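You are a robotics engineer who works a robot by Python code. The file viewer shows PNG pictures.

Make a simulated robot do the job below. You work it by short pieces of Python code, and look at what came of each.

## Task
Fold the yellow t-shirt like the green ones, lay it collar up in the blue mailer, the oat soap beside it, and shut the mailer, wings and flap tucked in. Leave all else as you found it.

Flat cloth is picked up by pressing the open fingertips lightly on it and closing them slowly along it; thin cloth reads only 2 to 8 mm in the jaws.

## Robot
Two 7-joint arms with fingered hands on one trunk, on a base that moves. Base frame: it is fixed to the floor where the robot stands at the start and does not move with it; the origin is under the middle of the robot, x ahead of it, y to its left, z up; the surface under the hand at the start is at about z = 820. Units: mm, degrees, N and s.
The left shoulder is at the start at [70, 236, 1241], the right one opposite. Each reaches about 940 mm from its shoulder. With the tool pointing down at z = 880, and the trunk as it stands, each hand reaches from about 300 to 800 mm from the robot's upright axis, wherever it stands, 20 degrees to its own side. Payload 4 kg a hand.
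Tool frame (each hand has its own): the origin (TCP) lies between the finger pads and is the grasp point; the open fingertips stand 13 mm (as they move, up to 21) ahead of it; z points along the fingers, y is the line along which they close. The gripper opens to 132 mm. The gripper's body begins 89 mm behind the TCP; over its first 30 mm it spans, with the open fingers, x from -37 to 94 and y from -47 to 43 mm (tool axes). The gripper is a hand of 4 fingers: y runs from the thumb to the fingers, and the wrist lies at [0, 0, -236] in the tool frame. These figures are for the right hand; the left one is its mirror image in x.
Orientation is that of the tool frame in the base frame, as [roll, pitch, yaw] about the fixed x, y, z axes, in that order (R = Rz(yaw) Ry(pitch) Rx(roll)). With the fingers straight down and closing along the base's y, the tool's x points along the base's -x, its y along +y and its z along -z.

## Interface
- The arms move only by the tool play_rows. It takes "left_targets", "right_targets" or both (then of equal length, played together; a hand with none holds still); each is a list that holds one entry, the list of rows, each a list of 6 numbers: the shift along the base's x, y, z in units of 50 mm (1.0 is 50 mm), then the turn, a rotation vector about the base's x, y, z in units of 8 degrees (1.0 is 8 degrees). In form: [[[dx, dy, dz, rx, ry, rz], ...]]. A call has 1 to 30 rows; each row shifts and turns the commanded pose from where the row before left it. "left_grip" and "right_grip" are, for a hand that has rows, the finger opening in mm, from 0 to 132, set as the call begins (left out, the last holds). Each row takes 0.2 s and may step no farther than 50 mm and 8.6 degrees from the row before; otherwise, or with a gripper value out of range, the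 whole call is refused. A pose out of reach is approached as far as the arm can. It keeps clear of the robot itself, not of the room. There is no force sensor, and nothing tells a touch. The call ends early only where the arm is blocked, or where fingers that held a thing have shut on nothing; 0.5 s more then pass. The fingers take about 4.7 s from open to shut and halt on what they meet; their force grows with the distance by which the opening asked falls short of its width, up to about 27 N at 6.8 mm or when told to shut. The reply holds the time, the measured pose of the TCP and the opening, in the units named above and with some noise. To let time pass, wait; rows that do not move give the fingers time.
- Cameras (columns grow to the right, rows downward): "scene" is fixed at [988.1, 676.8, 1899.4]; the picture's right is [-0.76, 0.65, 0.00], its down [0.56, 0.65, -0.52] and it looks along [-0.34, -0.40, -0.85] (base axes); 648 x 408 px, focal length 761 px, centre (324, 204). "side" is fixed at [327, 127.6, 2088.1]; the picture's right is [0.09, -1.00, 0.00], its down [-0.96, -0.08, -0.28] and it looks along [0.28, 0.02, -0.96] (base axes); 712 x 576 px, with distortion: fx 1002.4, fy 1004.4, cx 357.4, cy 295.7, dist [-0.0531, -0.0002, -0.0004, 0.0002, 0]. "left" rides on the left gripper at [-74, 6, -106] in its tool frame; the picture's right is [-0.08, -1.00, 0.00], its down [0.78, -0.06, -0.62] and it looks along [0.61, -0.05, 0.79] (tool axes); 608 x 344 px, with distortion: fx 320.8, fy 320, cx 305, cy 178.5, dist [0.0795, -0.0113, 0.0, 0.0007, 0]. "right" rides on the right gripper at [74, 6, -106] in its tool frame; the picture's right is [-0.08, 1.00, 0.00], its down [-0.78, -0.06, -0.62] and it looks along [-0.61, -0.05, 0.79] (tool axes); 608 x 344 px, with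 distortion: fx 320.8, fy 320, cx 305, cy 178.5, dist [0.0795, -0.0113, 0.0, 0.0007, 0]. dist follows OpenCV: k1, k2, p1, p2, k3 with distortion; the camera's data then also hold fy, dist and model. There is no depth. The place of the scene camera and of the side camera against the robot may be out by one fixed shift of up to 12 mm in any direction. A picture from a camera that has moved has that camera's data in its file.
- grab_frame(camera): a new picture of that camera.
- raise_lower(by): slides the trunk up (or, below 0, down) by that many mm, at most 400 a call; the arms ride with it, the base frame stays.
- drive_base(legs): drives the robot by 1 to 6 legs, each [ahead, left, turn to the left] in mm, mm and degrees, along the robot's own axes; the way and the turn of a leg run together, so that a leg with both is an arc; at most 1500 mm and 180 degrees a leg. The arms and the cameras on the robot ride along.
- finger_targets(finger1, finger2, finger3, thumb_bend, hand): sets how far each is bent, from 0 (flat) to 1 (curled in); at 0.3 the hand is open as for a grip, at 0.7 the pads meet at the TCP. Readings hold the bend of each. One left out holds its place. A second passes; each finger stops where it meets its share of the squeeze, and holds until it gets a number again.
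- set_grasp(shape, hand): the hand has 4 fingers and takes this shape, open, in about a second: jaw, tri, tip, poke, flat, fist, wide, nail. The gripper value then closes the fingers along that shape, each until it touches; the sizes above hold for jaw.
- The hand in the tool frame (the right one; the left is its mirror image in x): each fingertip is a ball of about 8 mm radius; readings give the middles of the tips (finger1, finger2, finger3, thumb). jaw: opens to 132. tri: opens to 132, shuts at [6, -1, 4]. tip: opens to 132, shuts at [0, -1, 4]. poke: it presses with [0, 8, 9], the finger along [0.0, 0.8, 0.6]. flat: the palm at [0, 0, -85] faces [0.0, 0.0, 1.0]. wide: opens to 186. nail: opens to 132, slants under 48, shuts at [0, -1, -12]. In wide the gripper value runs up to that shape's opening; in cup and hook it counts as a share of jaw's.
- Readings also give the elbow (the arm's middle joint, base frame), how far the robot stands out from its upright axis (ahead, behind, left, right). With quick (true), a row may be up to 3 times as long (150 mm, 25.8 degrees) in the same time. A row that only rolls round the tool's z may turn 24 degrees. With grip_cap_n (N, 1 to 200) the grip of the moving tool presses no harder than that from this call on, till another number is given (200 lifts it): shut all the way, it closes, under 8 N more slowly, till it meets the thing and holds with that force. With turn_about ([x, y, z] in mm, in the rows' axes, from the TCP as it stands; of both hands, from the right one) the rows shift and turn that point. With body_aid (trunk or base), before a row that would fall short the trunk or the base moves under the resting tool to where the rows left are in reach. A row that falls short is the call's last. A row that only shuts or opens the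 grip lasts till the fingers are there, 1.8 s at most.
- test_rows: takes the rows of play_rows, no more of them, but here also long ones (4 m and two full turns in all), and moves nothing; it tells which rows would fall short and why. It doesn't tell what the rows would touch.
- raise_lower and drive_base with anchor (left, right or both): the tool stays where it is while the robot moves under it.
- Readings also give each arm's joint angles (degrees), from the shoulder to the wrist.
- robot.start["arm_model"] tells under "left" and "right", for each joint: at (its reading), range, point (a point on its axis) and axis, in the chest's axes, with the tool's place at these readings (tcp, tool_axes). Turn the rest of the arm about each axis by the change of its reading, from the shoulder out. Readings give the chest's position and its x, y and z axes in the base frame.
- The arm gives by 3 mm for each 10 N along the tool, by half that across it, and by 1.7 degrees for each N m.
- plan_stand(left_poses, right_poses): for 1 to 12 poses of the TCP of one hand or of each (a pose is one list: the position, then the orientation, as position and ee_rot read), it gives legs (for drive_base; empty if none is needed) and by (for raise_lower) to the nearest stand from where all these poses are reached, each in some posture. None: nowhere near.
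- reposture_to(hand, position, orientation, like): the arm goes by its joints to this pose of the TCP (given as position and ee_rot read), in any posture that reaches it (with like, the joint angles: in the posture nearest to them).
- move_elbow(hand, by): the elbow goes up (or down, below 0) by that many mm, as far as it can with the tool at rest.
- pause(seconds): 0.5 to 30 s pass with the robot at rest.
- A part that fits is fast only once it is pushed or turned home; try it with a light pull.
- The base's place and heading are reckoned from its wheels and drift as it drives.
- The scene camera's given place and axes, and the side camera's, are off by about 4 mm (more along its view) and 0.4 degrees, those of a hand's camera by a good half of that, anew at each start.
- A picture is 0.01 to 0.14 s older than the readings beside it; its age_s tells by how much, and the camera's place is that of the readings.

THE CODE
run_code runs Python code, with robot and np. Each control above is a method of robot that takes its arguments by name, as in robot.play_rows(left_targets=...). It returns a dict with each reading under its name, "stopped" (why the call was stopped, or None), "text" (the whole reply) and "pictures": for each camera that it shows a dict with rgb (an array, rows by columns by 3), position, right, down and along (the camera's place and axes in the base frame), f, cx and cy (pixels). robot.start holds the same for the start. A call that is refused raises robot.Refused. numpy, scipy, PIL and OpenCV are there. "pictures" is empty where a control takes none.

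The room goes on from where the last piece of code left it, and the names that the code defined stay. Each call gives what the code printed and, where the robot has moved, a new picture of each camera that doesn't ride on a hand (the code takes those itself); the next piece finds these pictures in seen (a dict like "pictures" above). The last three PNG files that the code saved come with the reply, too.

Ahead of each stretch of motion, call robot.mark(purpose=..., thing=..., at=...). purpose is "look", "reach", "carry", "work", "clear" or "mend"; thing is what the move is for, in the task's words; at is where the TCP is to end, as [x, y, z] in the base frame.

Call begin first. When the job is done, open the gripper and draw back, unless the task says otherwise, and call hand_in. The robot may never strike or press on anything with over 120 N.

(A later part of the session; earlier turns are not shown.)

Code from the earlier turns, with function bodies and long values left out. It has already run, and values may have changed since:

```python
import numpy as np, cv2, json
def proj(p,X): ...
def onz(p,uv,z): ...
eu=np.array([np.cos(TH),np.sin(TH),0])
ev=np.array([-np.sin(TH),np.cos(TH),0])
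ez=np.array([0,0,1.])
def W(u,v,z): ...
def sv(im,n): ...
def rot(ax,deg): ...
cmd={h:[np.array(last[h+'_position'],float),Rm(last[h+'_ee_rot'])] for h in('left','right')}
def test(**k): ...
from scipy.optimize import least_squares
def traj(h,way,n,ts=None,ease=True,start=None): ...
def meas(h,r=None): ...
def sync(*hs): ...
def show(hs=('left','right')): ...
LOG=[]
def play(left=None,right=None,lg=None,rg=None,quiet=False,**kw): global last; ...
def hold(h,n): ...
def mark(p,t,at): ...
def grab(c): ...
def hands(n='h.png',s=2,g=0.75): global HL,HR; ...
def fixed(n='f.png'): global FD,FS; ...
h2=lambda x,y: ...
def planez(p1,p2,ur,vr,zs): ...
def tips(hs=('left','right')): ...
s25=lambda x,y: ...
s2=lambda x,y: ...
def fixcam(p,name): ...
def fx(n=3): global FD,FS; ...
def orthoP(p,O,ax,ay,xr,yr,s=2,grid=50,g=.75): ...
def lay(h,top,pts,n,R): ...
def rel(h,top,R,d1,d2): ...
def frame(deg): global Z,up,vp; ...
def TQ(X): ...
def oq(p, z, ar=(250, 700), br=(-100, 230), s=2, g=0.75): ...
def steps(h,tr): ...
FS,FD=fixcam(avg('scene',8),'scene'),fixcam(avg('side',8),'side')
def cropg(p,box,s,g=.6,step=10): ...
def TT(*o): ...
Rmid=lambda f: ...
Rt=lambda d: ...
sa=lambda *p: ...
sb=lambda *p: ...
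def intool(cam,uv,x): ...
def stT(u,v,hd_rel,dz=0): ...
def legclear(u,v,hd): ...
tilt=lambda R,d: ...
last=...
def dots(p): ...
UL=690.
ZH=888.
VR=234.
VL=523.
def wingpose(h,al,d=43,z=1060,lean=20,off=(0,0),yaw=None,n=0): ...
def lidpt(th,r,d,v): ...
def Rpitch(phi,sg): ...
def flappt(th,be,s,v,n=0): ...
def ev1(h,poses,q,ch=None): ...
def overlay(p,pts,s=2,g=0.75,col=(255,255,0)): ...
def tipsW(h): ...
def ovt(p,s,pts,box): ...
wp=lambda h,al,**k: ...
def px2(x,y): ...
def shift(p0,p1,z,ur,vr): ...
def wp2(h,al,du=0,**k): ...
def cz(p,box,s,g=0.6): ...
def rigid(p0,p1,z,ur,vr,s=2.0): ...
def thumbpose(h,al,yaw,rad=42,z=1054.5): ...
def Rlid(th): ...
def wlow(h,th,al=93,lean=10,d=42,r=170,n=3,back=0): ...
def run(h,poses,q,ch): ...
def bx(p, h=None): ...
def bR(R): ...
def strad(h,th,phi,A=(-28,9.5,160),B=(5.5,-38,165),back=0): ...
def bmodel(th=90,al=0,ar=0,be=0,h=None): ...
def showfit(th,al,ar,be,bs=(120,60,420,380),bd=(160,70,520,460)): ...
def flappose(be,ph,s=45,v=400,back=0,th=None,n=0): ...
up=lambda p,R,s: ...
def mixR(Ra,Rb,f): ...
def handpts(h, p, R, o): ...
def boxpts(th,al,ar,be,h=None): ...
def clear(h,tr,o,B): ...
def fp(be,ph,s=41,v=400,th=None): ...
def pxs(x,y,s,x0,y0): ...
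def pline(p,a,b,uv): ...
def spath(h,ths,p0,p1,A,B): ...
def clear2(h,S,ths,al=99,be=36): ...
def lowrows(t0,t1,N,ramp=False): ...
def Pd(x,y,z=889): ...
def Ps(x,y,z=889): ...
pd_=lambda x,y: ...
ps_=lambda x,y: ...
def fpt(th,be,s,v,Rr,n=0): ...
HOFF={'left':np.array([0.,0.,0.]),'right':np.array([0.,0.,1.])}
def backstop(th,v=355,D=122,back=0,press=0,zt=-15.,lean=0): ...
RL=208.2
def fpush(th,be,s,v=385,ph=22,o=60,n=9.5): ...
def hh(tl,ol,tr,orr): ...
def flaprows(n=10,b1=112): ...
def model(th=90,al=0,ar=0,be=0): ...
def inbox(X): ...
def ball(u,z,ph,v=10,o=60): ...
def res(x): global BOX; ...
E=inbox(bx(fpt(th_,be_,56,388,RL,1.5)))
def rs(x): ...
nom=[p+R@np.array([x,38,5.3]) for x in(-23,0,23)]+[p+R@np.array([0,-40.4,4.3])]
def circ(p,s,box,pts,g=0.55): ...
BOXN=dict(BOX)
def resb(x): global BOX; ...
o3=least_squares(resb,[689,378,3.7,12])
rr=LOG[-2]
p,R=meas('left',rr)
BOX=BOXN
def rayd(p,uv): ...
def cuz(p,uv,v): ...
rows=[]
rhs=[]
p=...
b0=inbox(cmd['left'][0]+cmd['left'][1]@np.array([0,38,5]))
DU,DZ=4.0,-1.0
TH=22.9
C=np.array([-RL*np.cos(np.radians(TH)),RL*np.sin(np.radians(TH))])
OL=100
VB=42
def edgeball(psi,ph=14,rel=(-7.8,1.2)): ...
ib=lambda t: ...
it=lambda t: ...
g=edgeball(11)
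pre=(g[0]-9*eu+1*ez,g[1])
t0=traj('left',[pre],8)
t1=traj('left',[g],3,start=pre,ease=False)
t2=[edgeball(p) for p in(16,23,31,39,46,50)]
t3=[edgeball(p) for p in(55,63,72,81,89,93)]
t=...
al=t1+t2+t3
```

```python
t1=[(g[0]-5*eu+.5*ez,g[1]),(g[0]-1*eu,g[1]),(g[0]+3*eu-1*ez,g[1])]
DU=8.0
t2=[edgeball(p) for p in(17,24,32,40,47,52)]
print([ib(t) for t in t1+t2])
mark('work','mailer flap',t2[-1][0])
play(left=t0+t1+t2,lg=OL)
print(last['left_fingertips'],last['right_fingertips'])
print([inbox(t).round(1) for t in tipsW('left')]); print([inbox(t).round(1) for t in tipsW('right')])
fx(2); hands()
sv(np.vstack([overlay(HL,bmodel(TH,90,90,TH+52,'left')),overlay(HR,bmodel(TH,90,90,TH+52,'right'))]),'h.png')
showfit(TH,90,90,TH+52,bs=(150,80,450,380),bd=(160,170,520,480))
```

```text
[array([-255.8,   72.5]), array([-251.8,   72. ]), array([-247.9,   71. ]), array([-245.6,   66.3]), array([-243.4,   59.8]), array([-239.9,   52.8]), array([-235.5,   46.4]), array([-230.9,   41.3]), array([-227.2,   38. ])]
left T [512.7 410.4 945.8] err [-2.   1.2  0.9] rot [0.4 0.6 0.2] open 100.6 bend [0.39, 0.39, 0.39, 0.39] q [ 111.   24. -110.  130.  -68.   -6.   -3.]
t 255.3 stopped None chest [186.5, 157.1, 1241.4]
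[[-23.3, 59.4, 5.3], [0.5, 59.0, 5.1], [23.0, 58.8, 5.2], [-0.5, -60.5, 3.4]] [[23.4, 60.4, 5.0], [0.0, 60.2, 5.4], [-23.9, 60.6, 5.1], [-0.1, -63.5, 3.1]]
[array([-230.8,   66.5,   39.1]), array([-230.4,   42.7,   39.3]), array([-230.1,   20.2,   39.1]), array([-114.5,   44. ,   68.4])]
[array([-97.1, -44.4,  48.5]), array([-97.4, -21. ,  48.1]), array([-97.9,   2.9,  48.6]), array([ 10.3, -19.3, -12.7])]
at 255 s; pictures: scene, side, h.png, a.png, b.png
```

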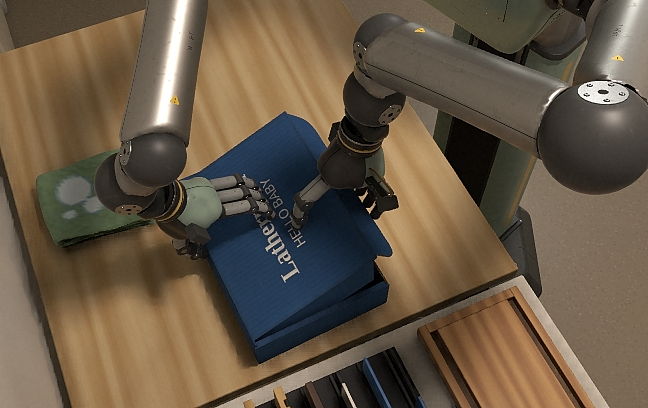

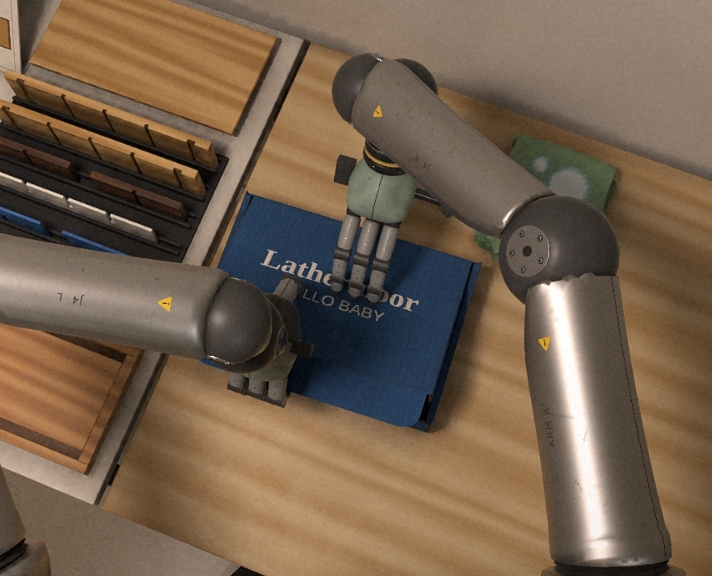

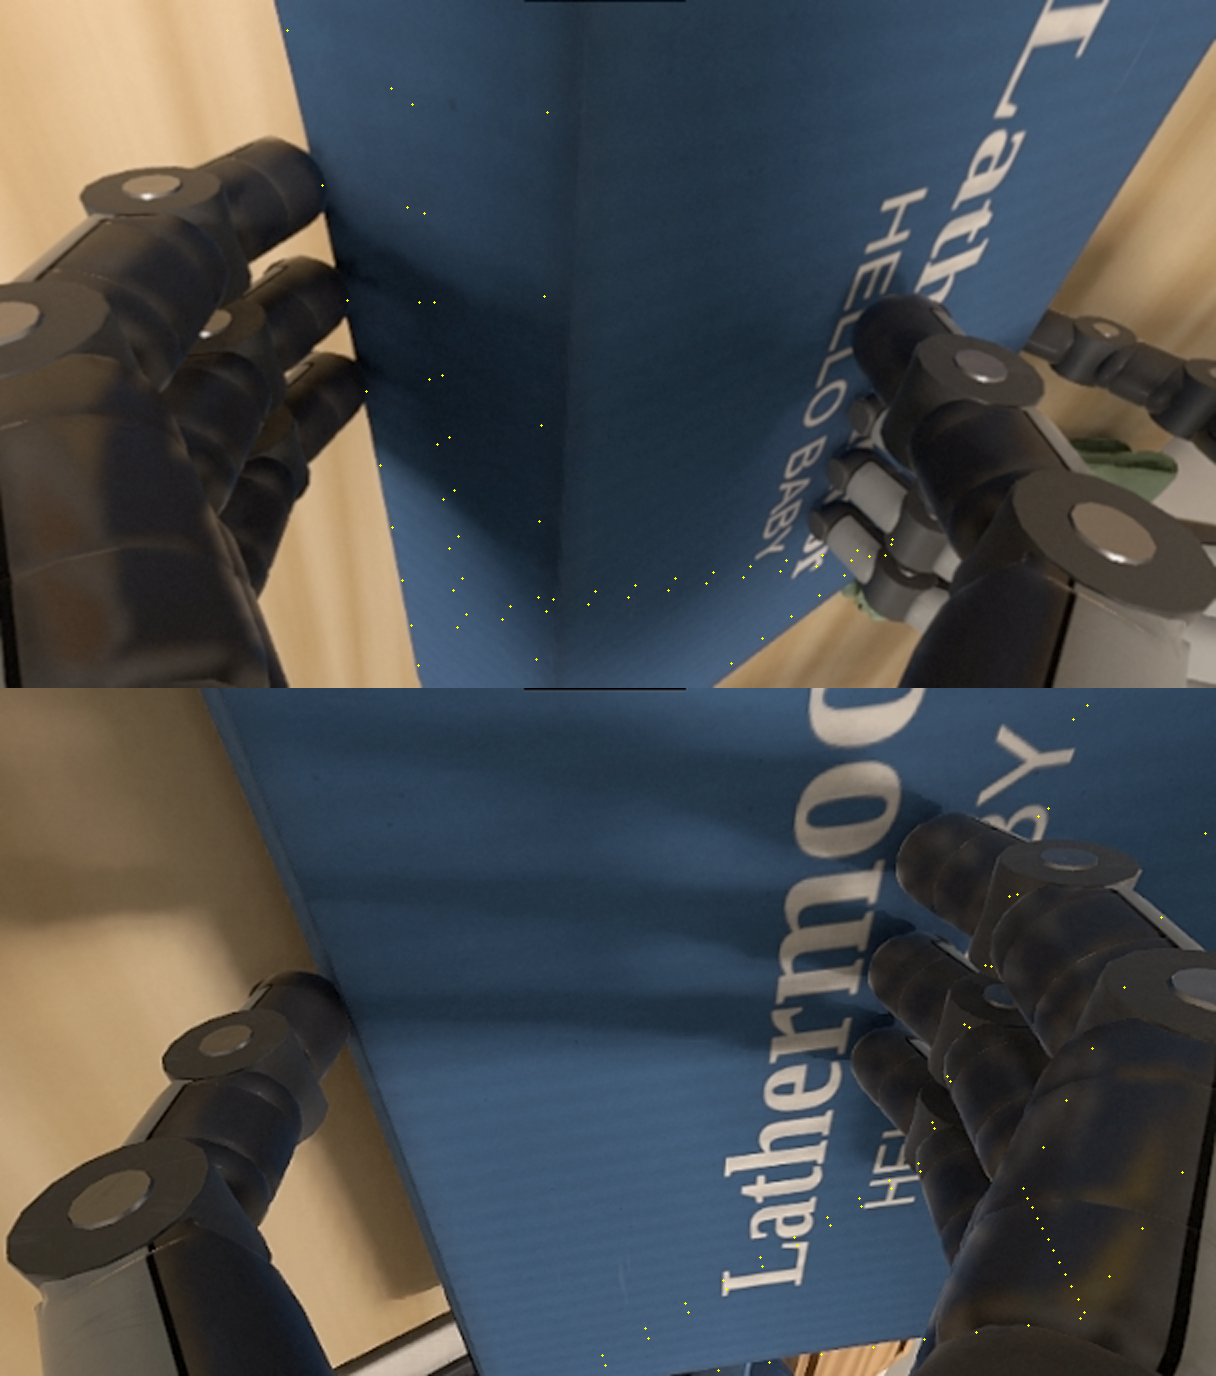

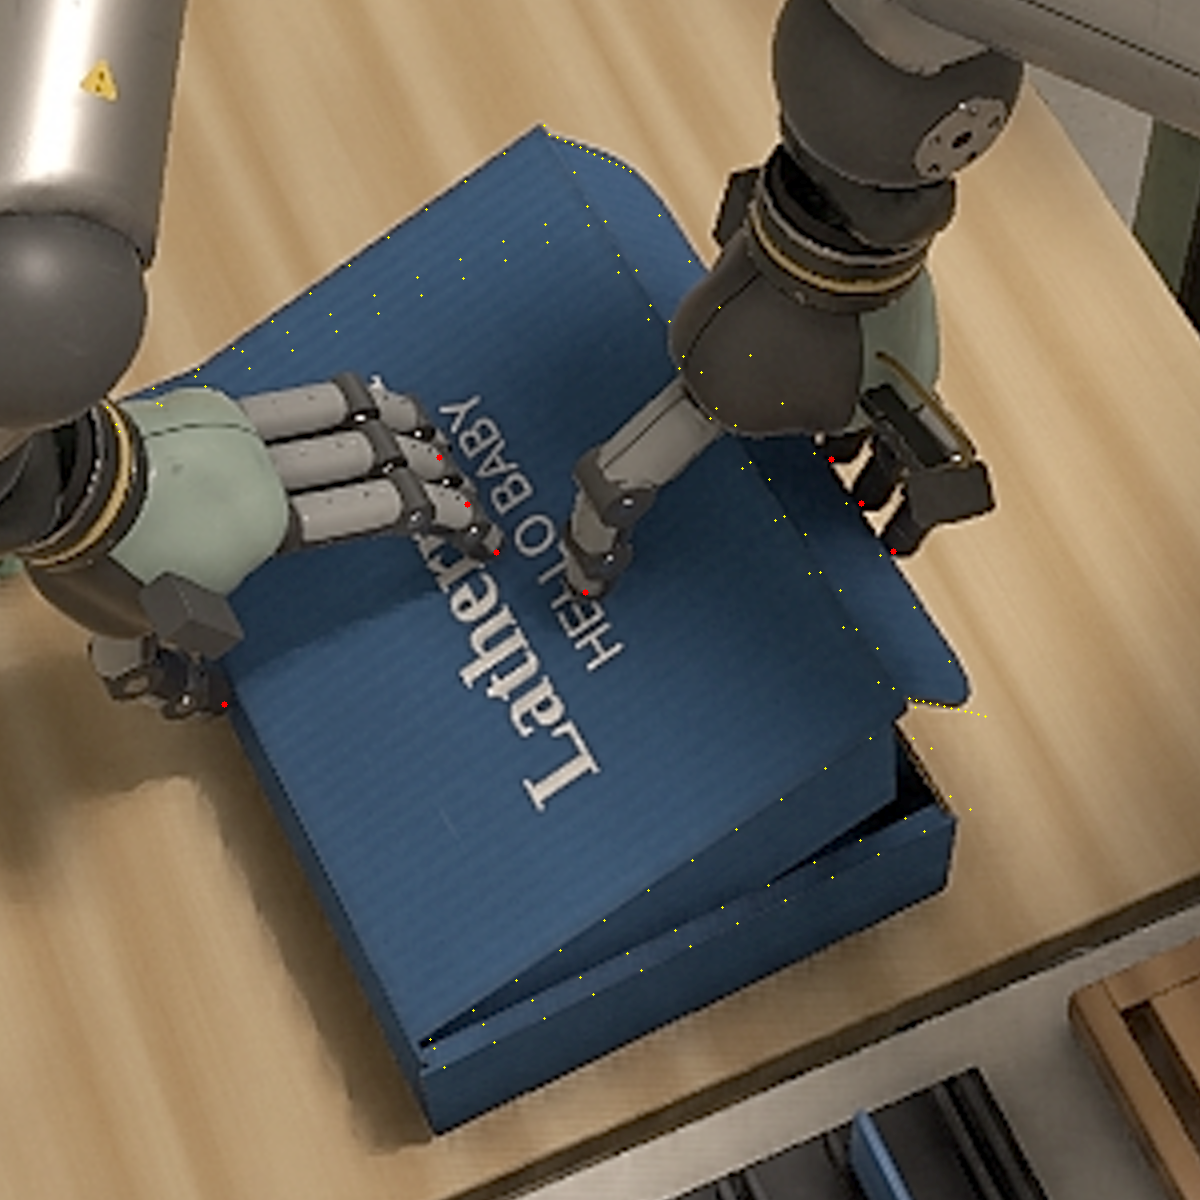

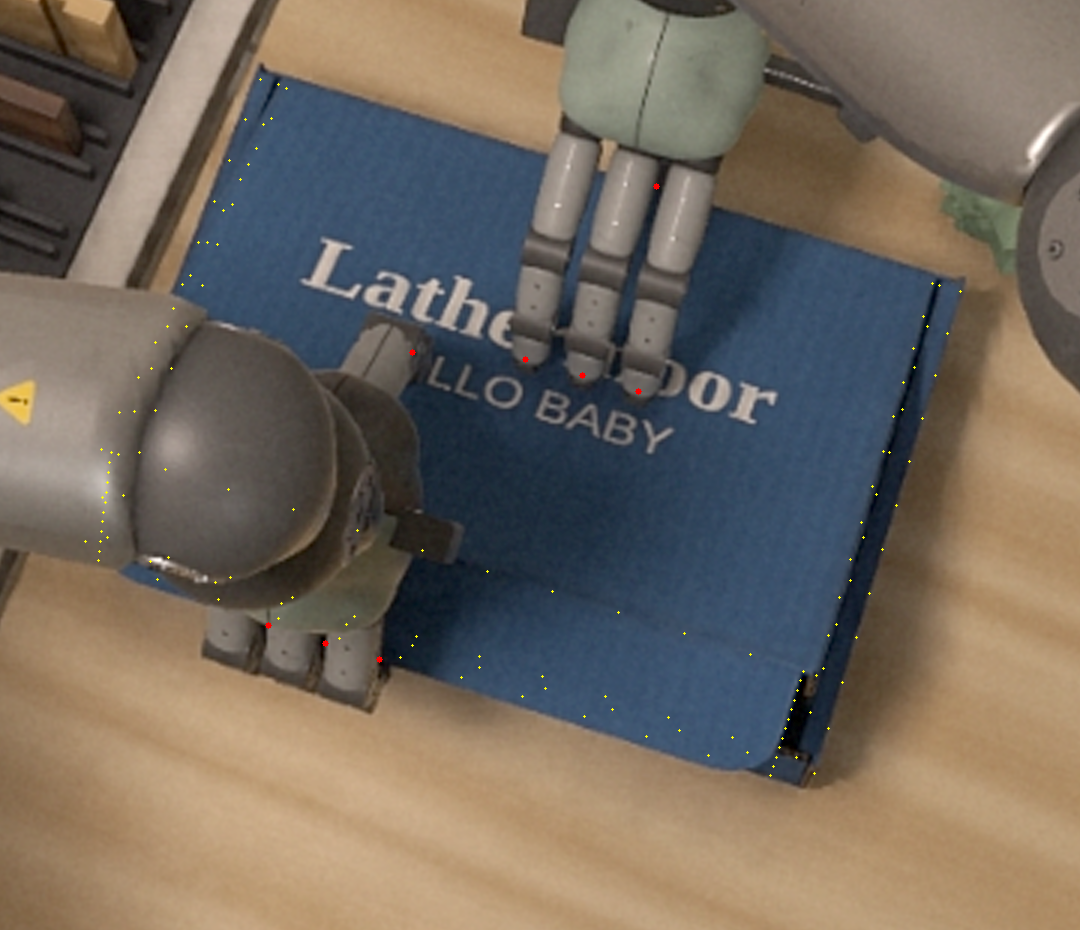

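```python
def fitbox(side,scene,x0,edgeS=(),edgeD=()):
    def res(x):
        global BOX
        BOX={'c':x[:2],'yaw':x[2]}; th,be=x[3:]; r=[]; pj=lambda p,X:proj(p,bx(X)[None])[0]
        M={'RL':W(692,535,889),'RR':W(692,222,889),'FR':W(476,222,889),'FL':W(476,535,889),'cR':lidpt(th,RL+1.5,-1.5,378.5-146.6),'cL':lidpt(th,RL+1.5,-1.5,378.5+146.6)}
        for k,uv in side.items(): r+=list(pj(FD,M[k])-pd_(*uv))
        for k,uv in scene.items(): r+=list(pj(FS,M[k])-ps_(*uv))
        for uv in edgeS: r.append(pline(FS,bx(fpt(th,be,56,VL,RL,1.5)),bx(fpt(th,be,56,VR,RL,1.5)),ps_(*uv)))
        for uv in edgeD: r.append(pline(FD,bx(fpt(th,be,56,VL,RL,1.5)),bx(fpt(th,be,56,VR,RL,1.5)),pd_(*uv)))
        r.append(0.01*(be-x0[4])); return np.array(r)
    o=least_squares(res,x0); res(o.x); print(o.x.round(1),o.fun.round(1)); return o.x
x=fitbox({'RL':(261,65),'RR':(964,278),'FR':(815,759),'cR':(820,671)},{'RL':(423,1068),'FL':(956,820),'cR':(539,125),'cL':(906,713)},[693,378,3,22,65],[(690,250),(930,608)],[(420,673),(690,761)])
th_,be_=x[3:]
E=inbox(bx(fpt(th_,be_,56,420,RL,1.5))); print('edge',E.round(1),'cmd ball',ib(cmd['left']),'meas',np.mean([inbox(t) for t in tipsW('left')[:3]],0).round(1))
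print([inbox(t).round(1) for t in tipsW('right')])
```

```text
[693.7 376.8   2.9  21.9  65.5] [ 1.6 -0.3  0.1 -0.2  0.5  1.2  0.5  0.1  0.6  1.9  0.6 -1.  -0.5  0.3  1.2  1.4  1.3 -0.4 -0.4 -0.7  0. ]
edge [-234.8   41.5   40. ] cmd ball [-232.2   38. ] meas [-235.3   42.5   39.2]
[array([-101.8,  -44.6,   48.5]), array([-102.2,  -21.2,   48.1]), array([-102.8,    2.7,   48.6]), array([  5.6, -19.2, -12.7])]
at 255 s; pictures: none, as the robot has not moved
```

```python
TH=21.9; C=np.array([-RL*np.cos(np.radians(TH)),RL*np.sin(np.radians(TH))])
vb=inbox(cmd['left'][0]+cmd['left'][1]@np.array([0,58,5]))[1]; Rl=cmd['left'][1]
def bpose(u,z): return bx(W(UL+u,378.5+vb,ZH+z))-Rl@np.array([0,58,5]),Rl
def eb(psi):
    a=np.radians(psi); E=C+56*np.array([-np.cos(a),-np.sin(a)])+1.5*np.array([-np.sin(a),np.cos(a)]); return bpose(E[0]+2.6,E[1]-1.8)
tl=[eb(p) for p in(48,55,63,71,79,85)]+[bpose(*q) for q in((-196,17),(-196,14),(-196.5,12.5),(-197.5,12),(-198.5,12),(-199.5,12),(-200,12))]
pr0,Rr0=cmd['right']; tbR=pr0+Rr0@np.array([0,-62,4]); axv=bR(np.eye(3))@ev
def rrot(a): Q=rot(axv,-a); return tbR+Q@(pr0-tbR),Q@Rr0
tr_=[rrot(0)]*6+[rrot(a) for a in(1.2,2.8,4.6,6.6,8.5,10,11)]
print([ib(t) for t in tl]); print(inbox(tr_[-1][0]+tr_[-1][1]@np.array([0,60,5])).round(1))
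print(hh(tl,OL,tr_,104))
r=test(left=tl,right=tr_)
if 'every row' in r['text']:
    mark('work','mailer flap',tl[-1][0])
    play(left=tl,right=tr_)
    print(last['left_fingertips'],last['right_fingertips'])
    print([inbox(t).round(1) for t in tipsW('left')]); print([inbox(t).round(1) for t in tipsW('right')])
    fx(2); hands()
    sv(np.vstack([overlay(HL,bmodel(12,90,90,102,'left')),overlay(HR,bmodel(12,90,90,102,'right'))]),'h.png')
    showfit(12,90,90,102,bs=(150,80,450,380),bd=(160,170,520,480))
```

```text
[array([-229.2,   35.2]), array([-223.9,   30.8]), array([-217.3,   26.6]), array([-210.2,   23.4]), array([-202.7,   21.2]), array([-197. ,   20.2]), array([-196.,   17.]), array([-196.,   14.]), array([-196.5,   12.5]), array([-197.5,   12. ]), array([-198.5,   12. ]), array([-199.5,   12. ]), array([-200.,   12.])]
[-111.7  -21.9   25.9]
[26, 25, 22, 20, 20, 20, 20, 20, 20, 19, 19, 20, 20]
every row is in reach
left fingertips at the last pose, as now bent (base frame): [[589.0, 280.0, 901.0], [584.0, 257.0, 901.0], [579.0, 235.0, 901.0], [696.0, 232.0, 931.0]]
right fingertips at the last pose, as now bent (base frame): [[652.0, 152.0, 914.0], [657.0, 174.0, 914.0], [661.0, 197.0, 914.0], [771.0, 149.0, 875.0]]
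left T [545.1 411.2 917.4] err [-1.8  0.3 -1.5] rot [-0.  -0.1 -0.1] open 100.9 bend [0.39, 0.39, 0.39, 0.4] q [ 108.   22. -113.  123.  -65.   -9.   -9.]
right T [643.  353.5 904.3] err [1.5 0.7 5.8] rot [ 0.7  1.1 -0.4] open 104.7 bend [0.38, 0.38, 0.38, 0.38] q [ 102.    6. -121.   70.  -69.   41.  -10.]
t 258.4 stopped None chest [186.7, 156.7, 1241.2]
[[-23.0, 57.6, 4.6], [0.3, 58.4, 5.3], [23.0, 58.8, 5.2], [-0.5, -60.5, 3.4]] [[23.4, 60.4, 5.0], [-0.3, 60.7, 4.8], [-23.5, 60.5, 4.7], [0.0, -60.2, 4.0]]
[array([-201.5,   64.9,   10.9]), array([-202.1,   41.6,   10. ]), array([-202.4,   18.9,   10. ]), array([-87.2,  42.5,  40.8])]
[array([-110. ,  -44.5,   33. ]), array([-110.4,  -20.8,   33.4]), array([-110.3,    2.4,   33.5]), array([  3. , -20.1,  -8.8])]
at 258 s; pictures: scene, side, h.png, a.png, b.png
```

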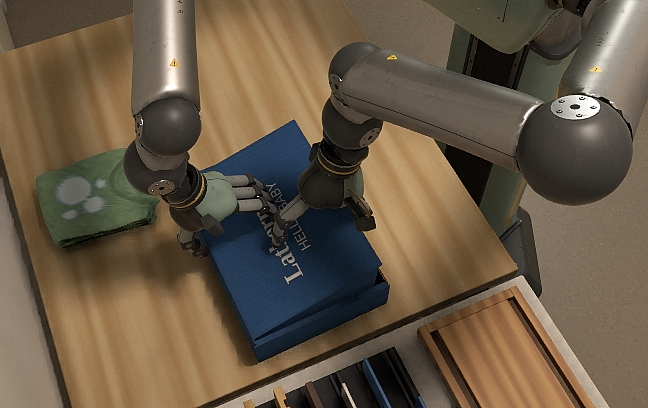

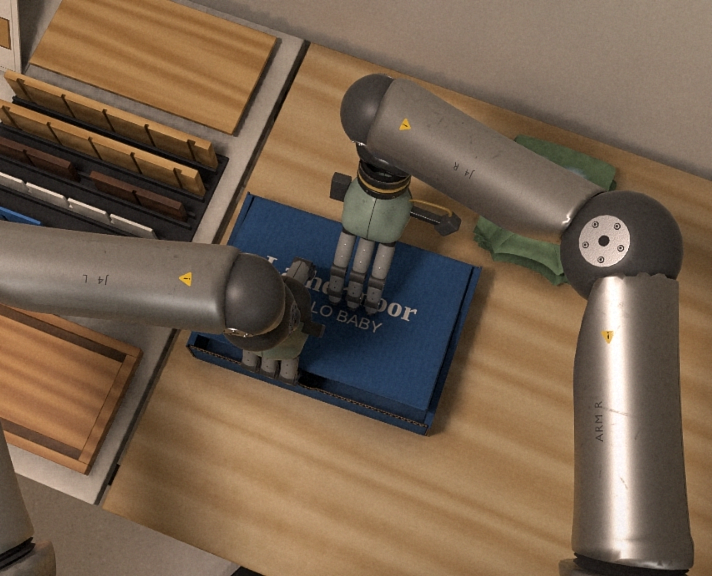

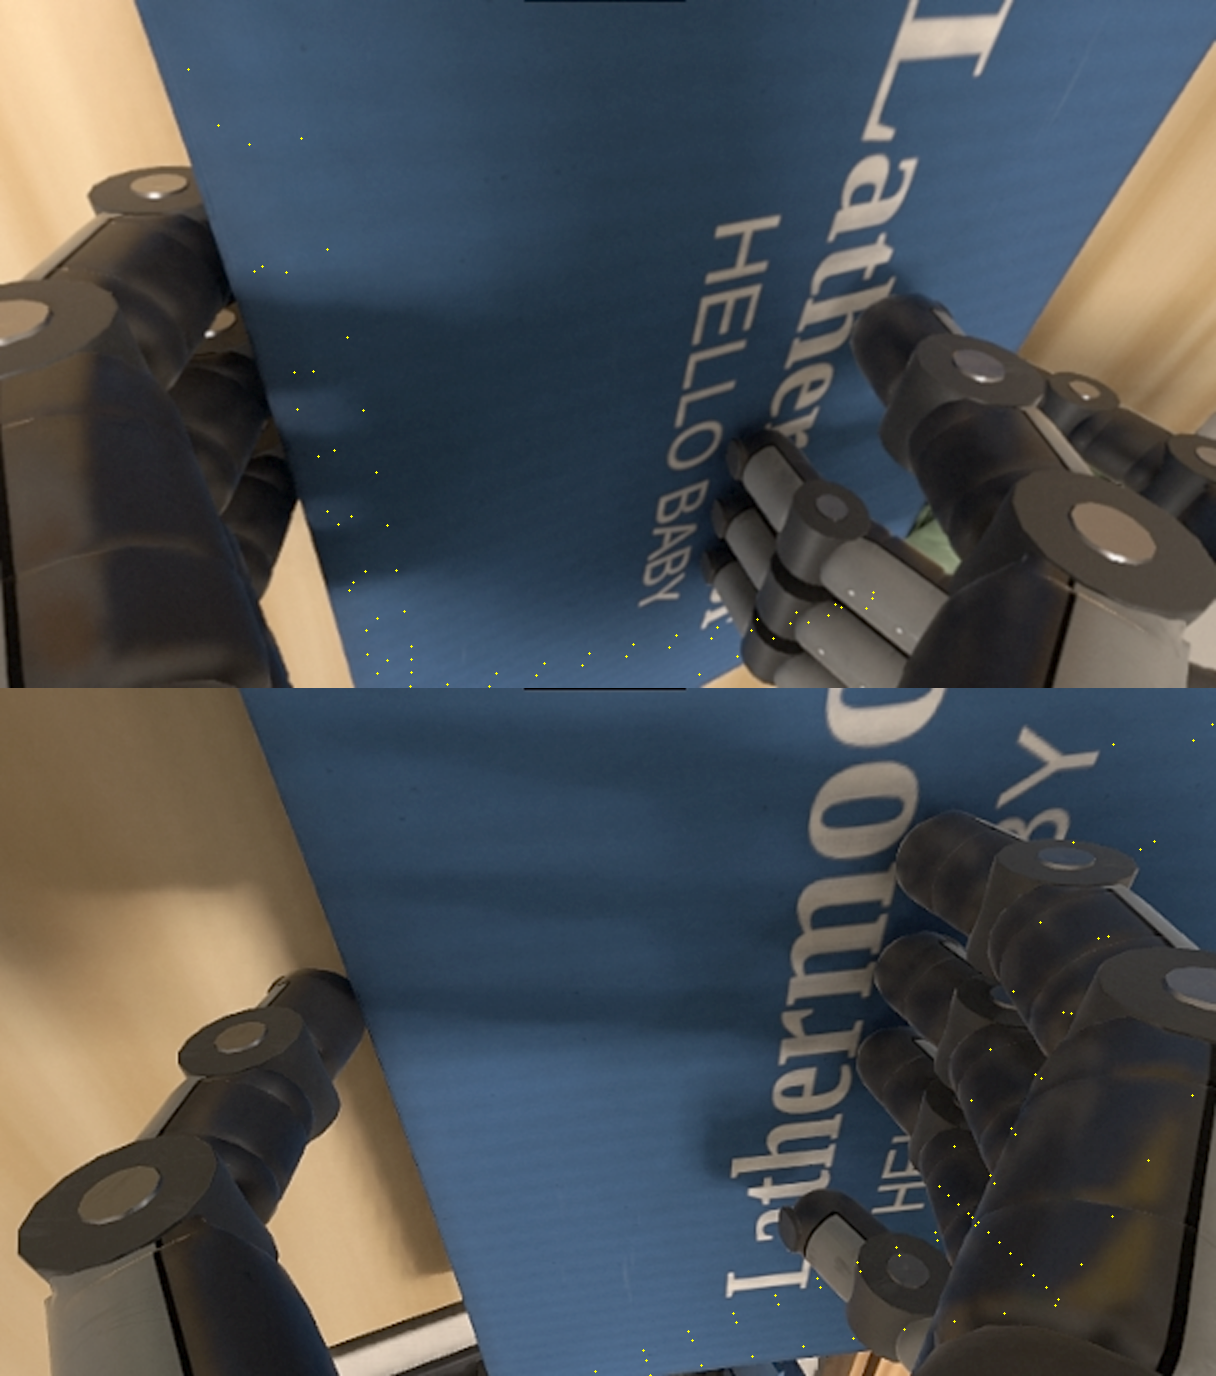

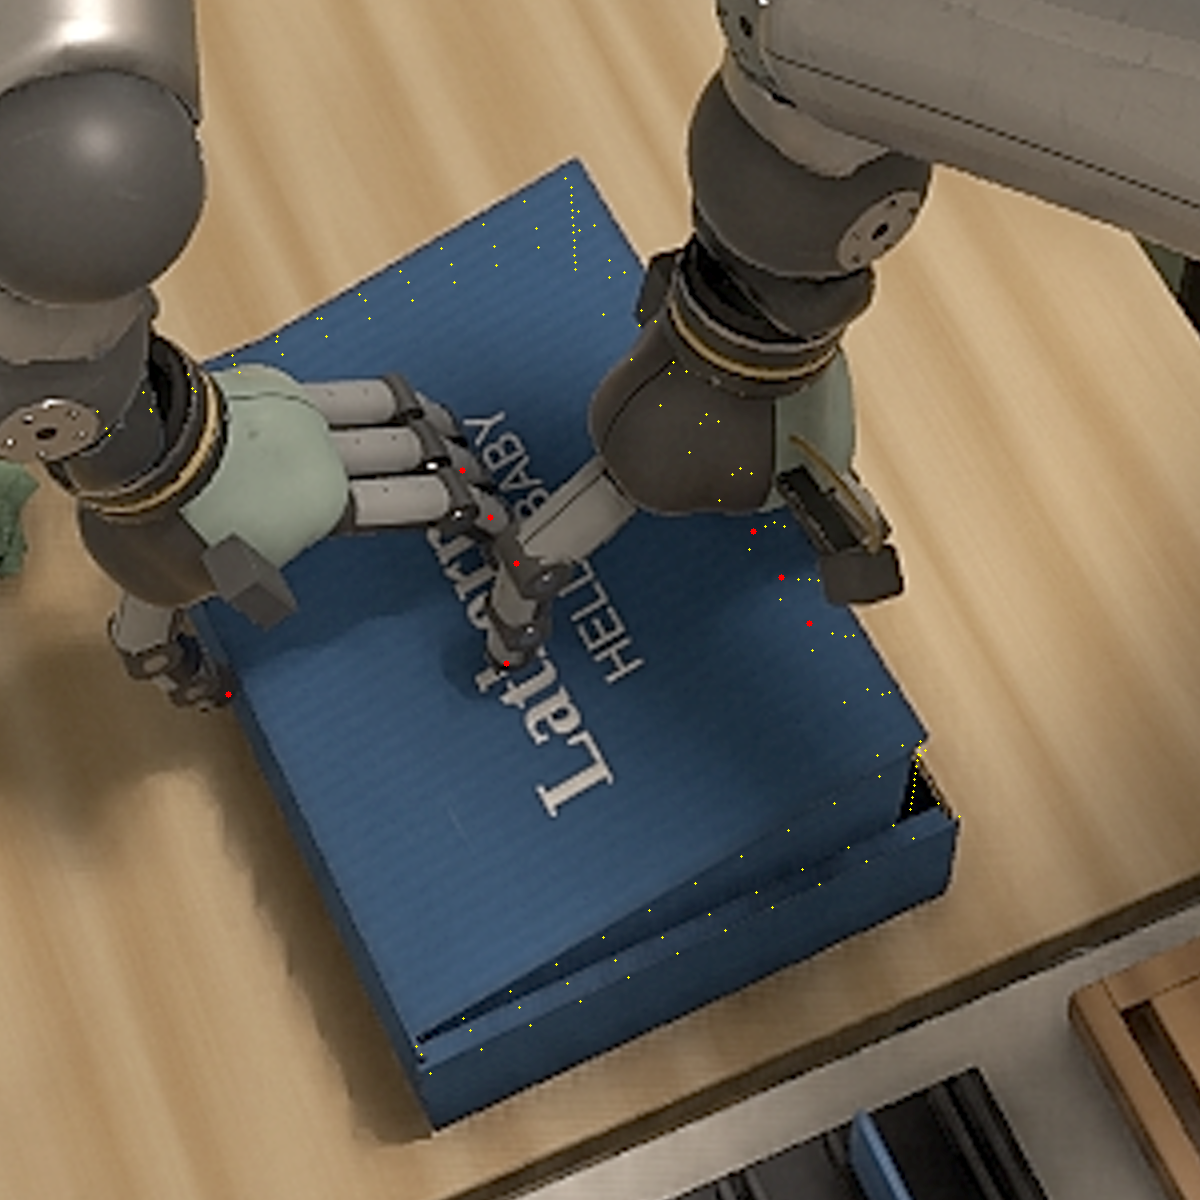

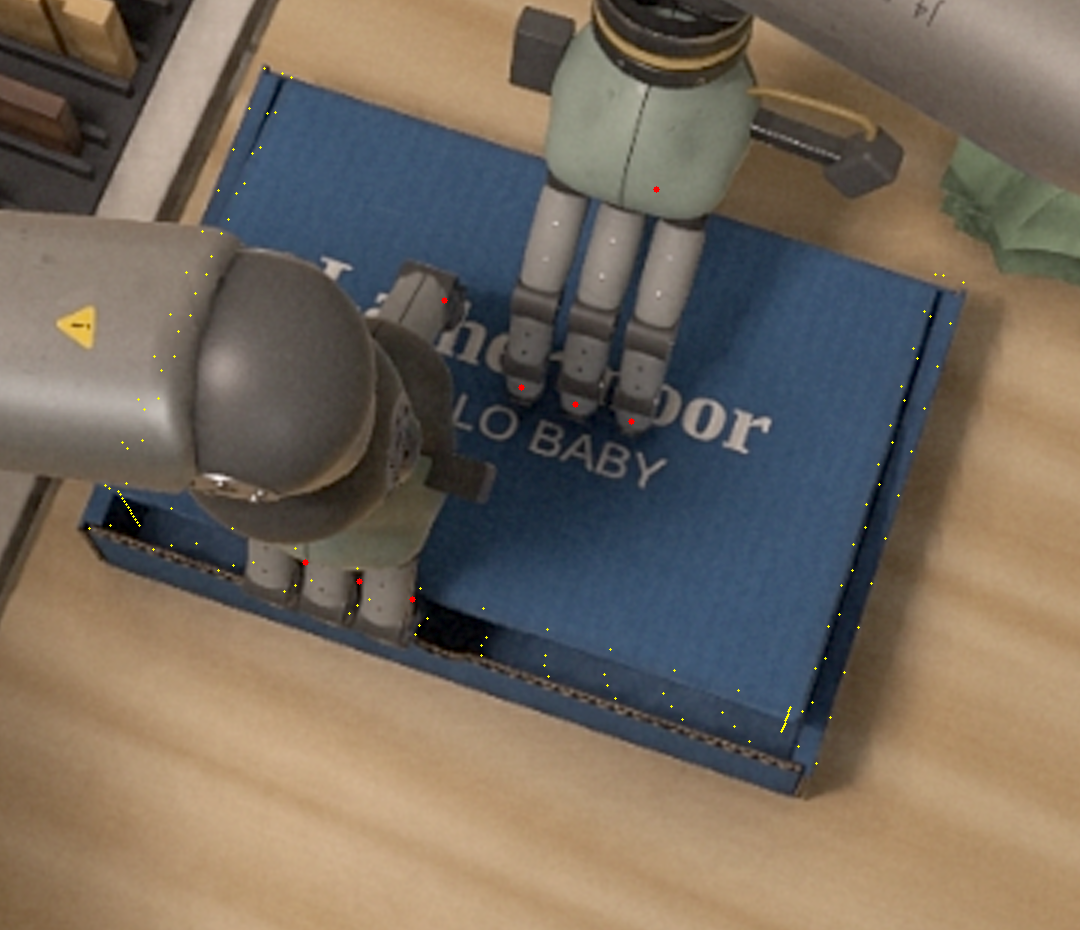

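```python
x=fitbox({'RL':(265,67),'RR':(965,291),'FR':(812,771),'FL':(81,527),'cR':(804,716)},{'RL':(418,1064),'FL':(959,822),'cR':(577,157),'cL':(928,738)},[693,378,3,13,110])
print('crease z',RL*np.sin(np.radians(x[3])))
sv(np.hstack([cz(FS,(340,220,410,320),9,0.5),cz(FD,(370,360,440,460),9,0.5)]),'a.png')
sv(cz(FD,(175,310,325,410),8,0.5),'b.png')
```

```text
[691.1 374.6   2.   14.7 110. ] [ 1.7 -0.4  0.1 -0.3 -1.   1.   1.4  0.3 -0.2 -0.2  1.4  1.6  0.5 -0.8 -1.3 -0.4  0.5  1.4  0. ]
crease z 52.87749900329223
at 258 s; pictures: a.png, b.png
```

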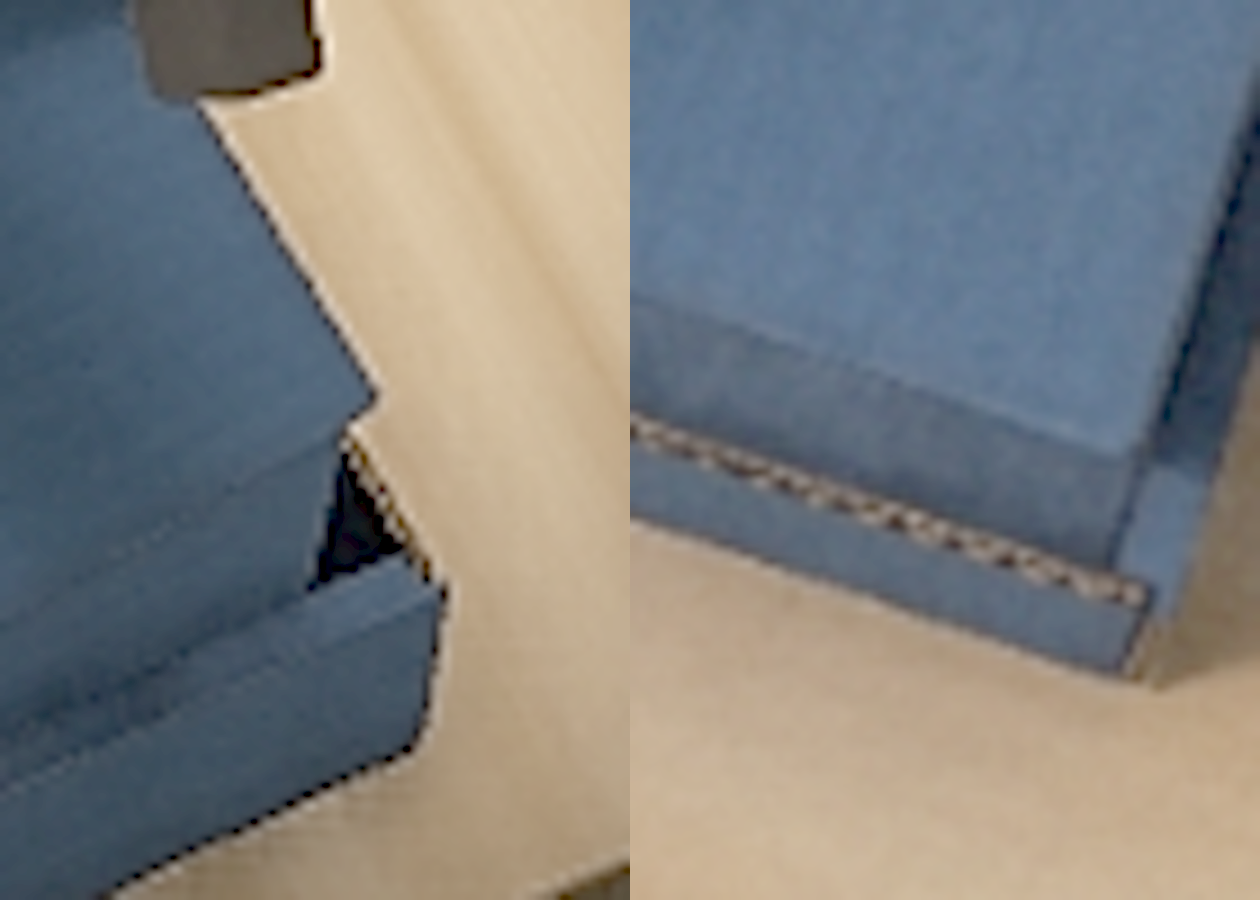

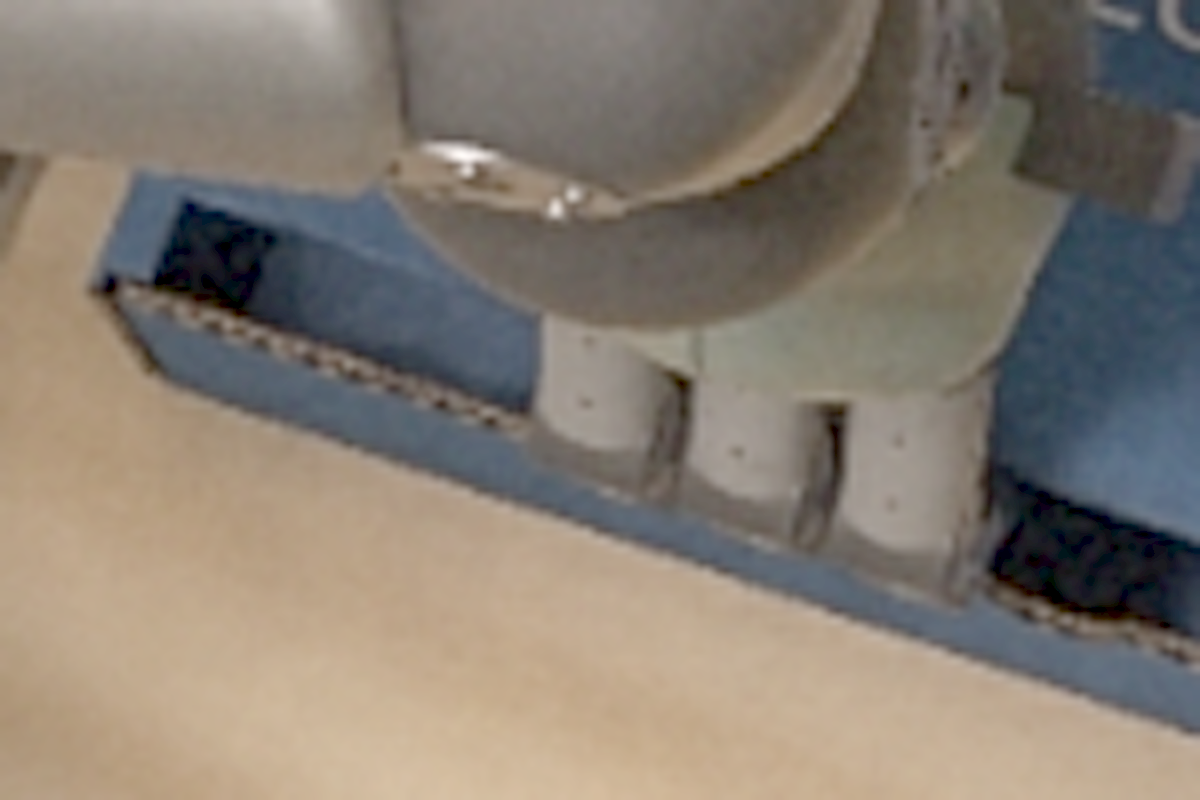

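```python
pl0=cmd['left'][0].copy(); eub=bR(np.eye(3))@eu
tl=[(pl0+du*eub+dz*ez,Rl) for du,dz in((-1,0),(-2.5,0),(-4.5,.3),(-7,1),(-11,3),(-17,7),(-23,14),(-26,22))]
tr_=[rrot(a) for a in(12.3,13.8,15.2,16,16.5,17,17.3,17.5)]
r=test(left=tl,right=tr_)
if 'every row' in r['text']:
    mark('work','mailer lid',tr_[-1][0])
    play(left=tl,right=tr_)
    print([inbox(t).round(1) for t in tipsW('left')]); print([inbox(t).round(1) for t in tipsW('right')])
    fx(2); hands()
    showfit(6,90,90,98,bs=(150,80,450,380),bd=(160,170,520,480))
```

```text
every row is in reach
left fingertips at the last pose, as now bent (base frame): [[565.0, 286.0, 923.0], [560.0, 263.0, 923.0], [554.0, 241.0, 923.0], [671.0, 238.0, 953.0]]
right fingertips at the last pose, as now bent (base frame): [[648.0, 152.0, 901.0], [652.0, 175.0, 901.0], [657.0, 198.0, 901.0], [767.0, 150.0, 875.0]]
left T [520.4 410.4 941.6] err [-0.5  0.5  0.7] rot [-0.1 -0.1  0. ] open 96.9 bend [0.4, 0.4, 0.4, 0.41] q [ 111.   24. -111.  129.  -68.   -7.   -4.]
right T [638.8 353.4 894.6] err [-0.2  0.6  2.7] rot [ 0.2  0.5 -0.2] open 102.7 bend [0.38, 0.38, 0.39, 0.39] q [ 102.    8. -118.   78.  -67.   30.   -3.]
t 260.6 stopped None chest [186.8, 156.9, 1241.2]
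[array([-224.1,   63.5,   34.8]), array([-224.6,   40.3,   34.2]), array([-223. ,   18. ,   35.2]), array([-109.8,   43.4,   65. ])]
[array([-112.2,  -44.4,   16. ]), array([-112.4,  -20.9,   15.2]), array([-111.9,    1.8,   16. ]), array([  7.4, -18.1, -10.8])]
at 261 s; pictures: scene, side, h.png, a.png, b.png
```

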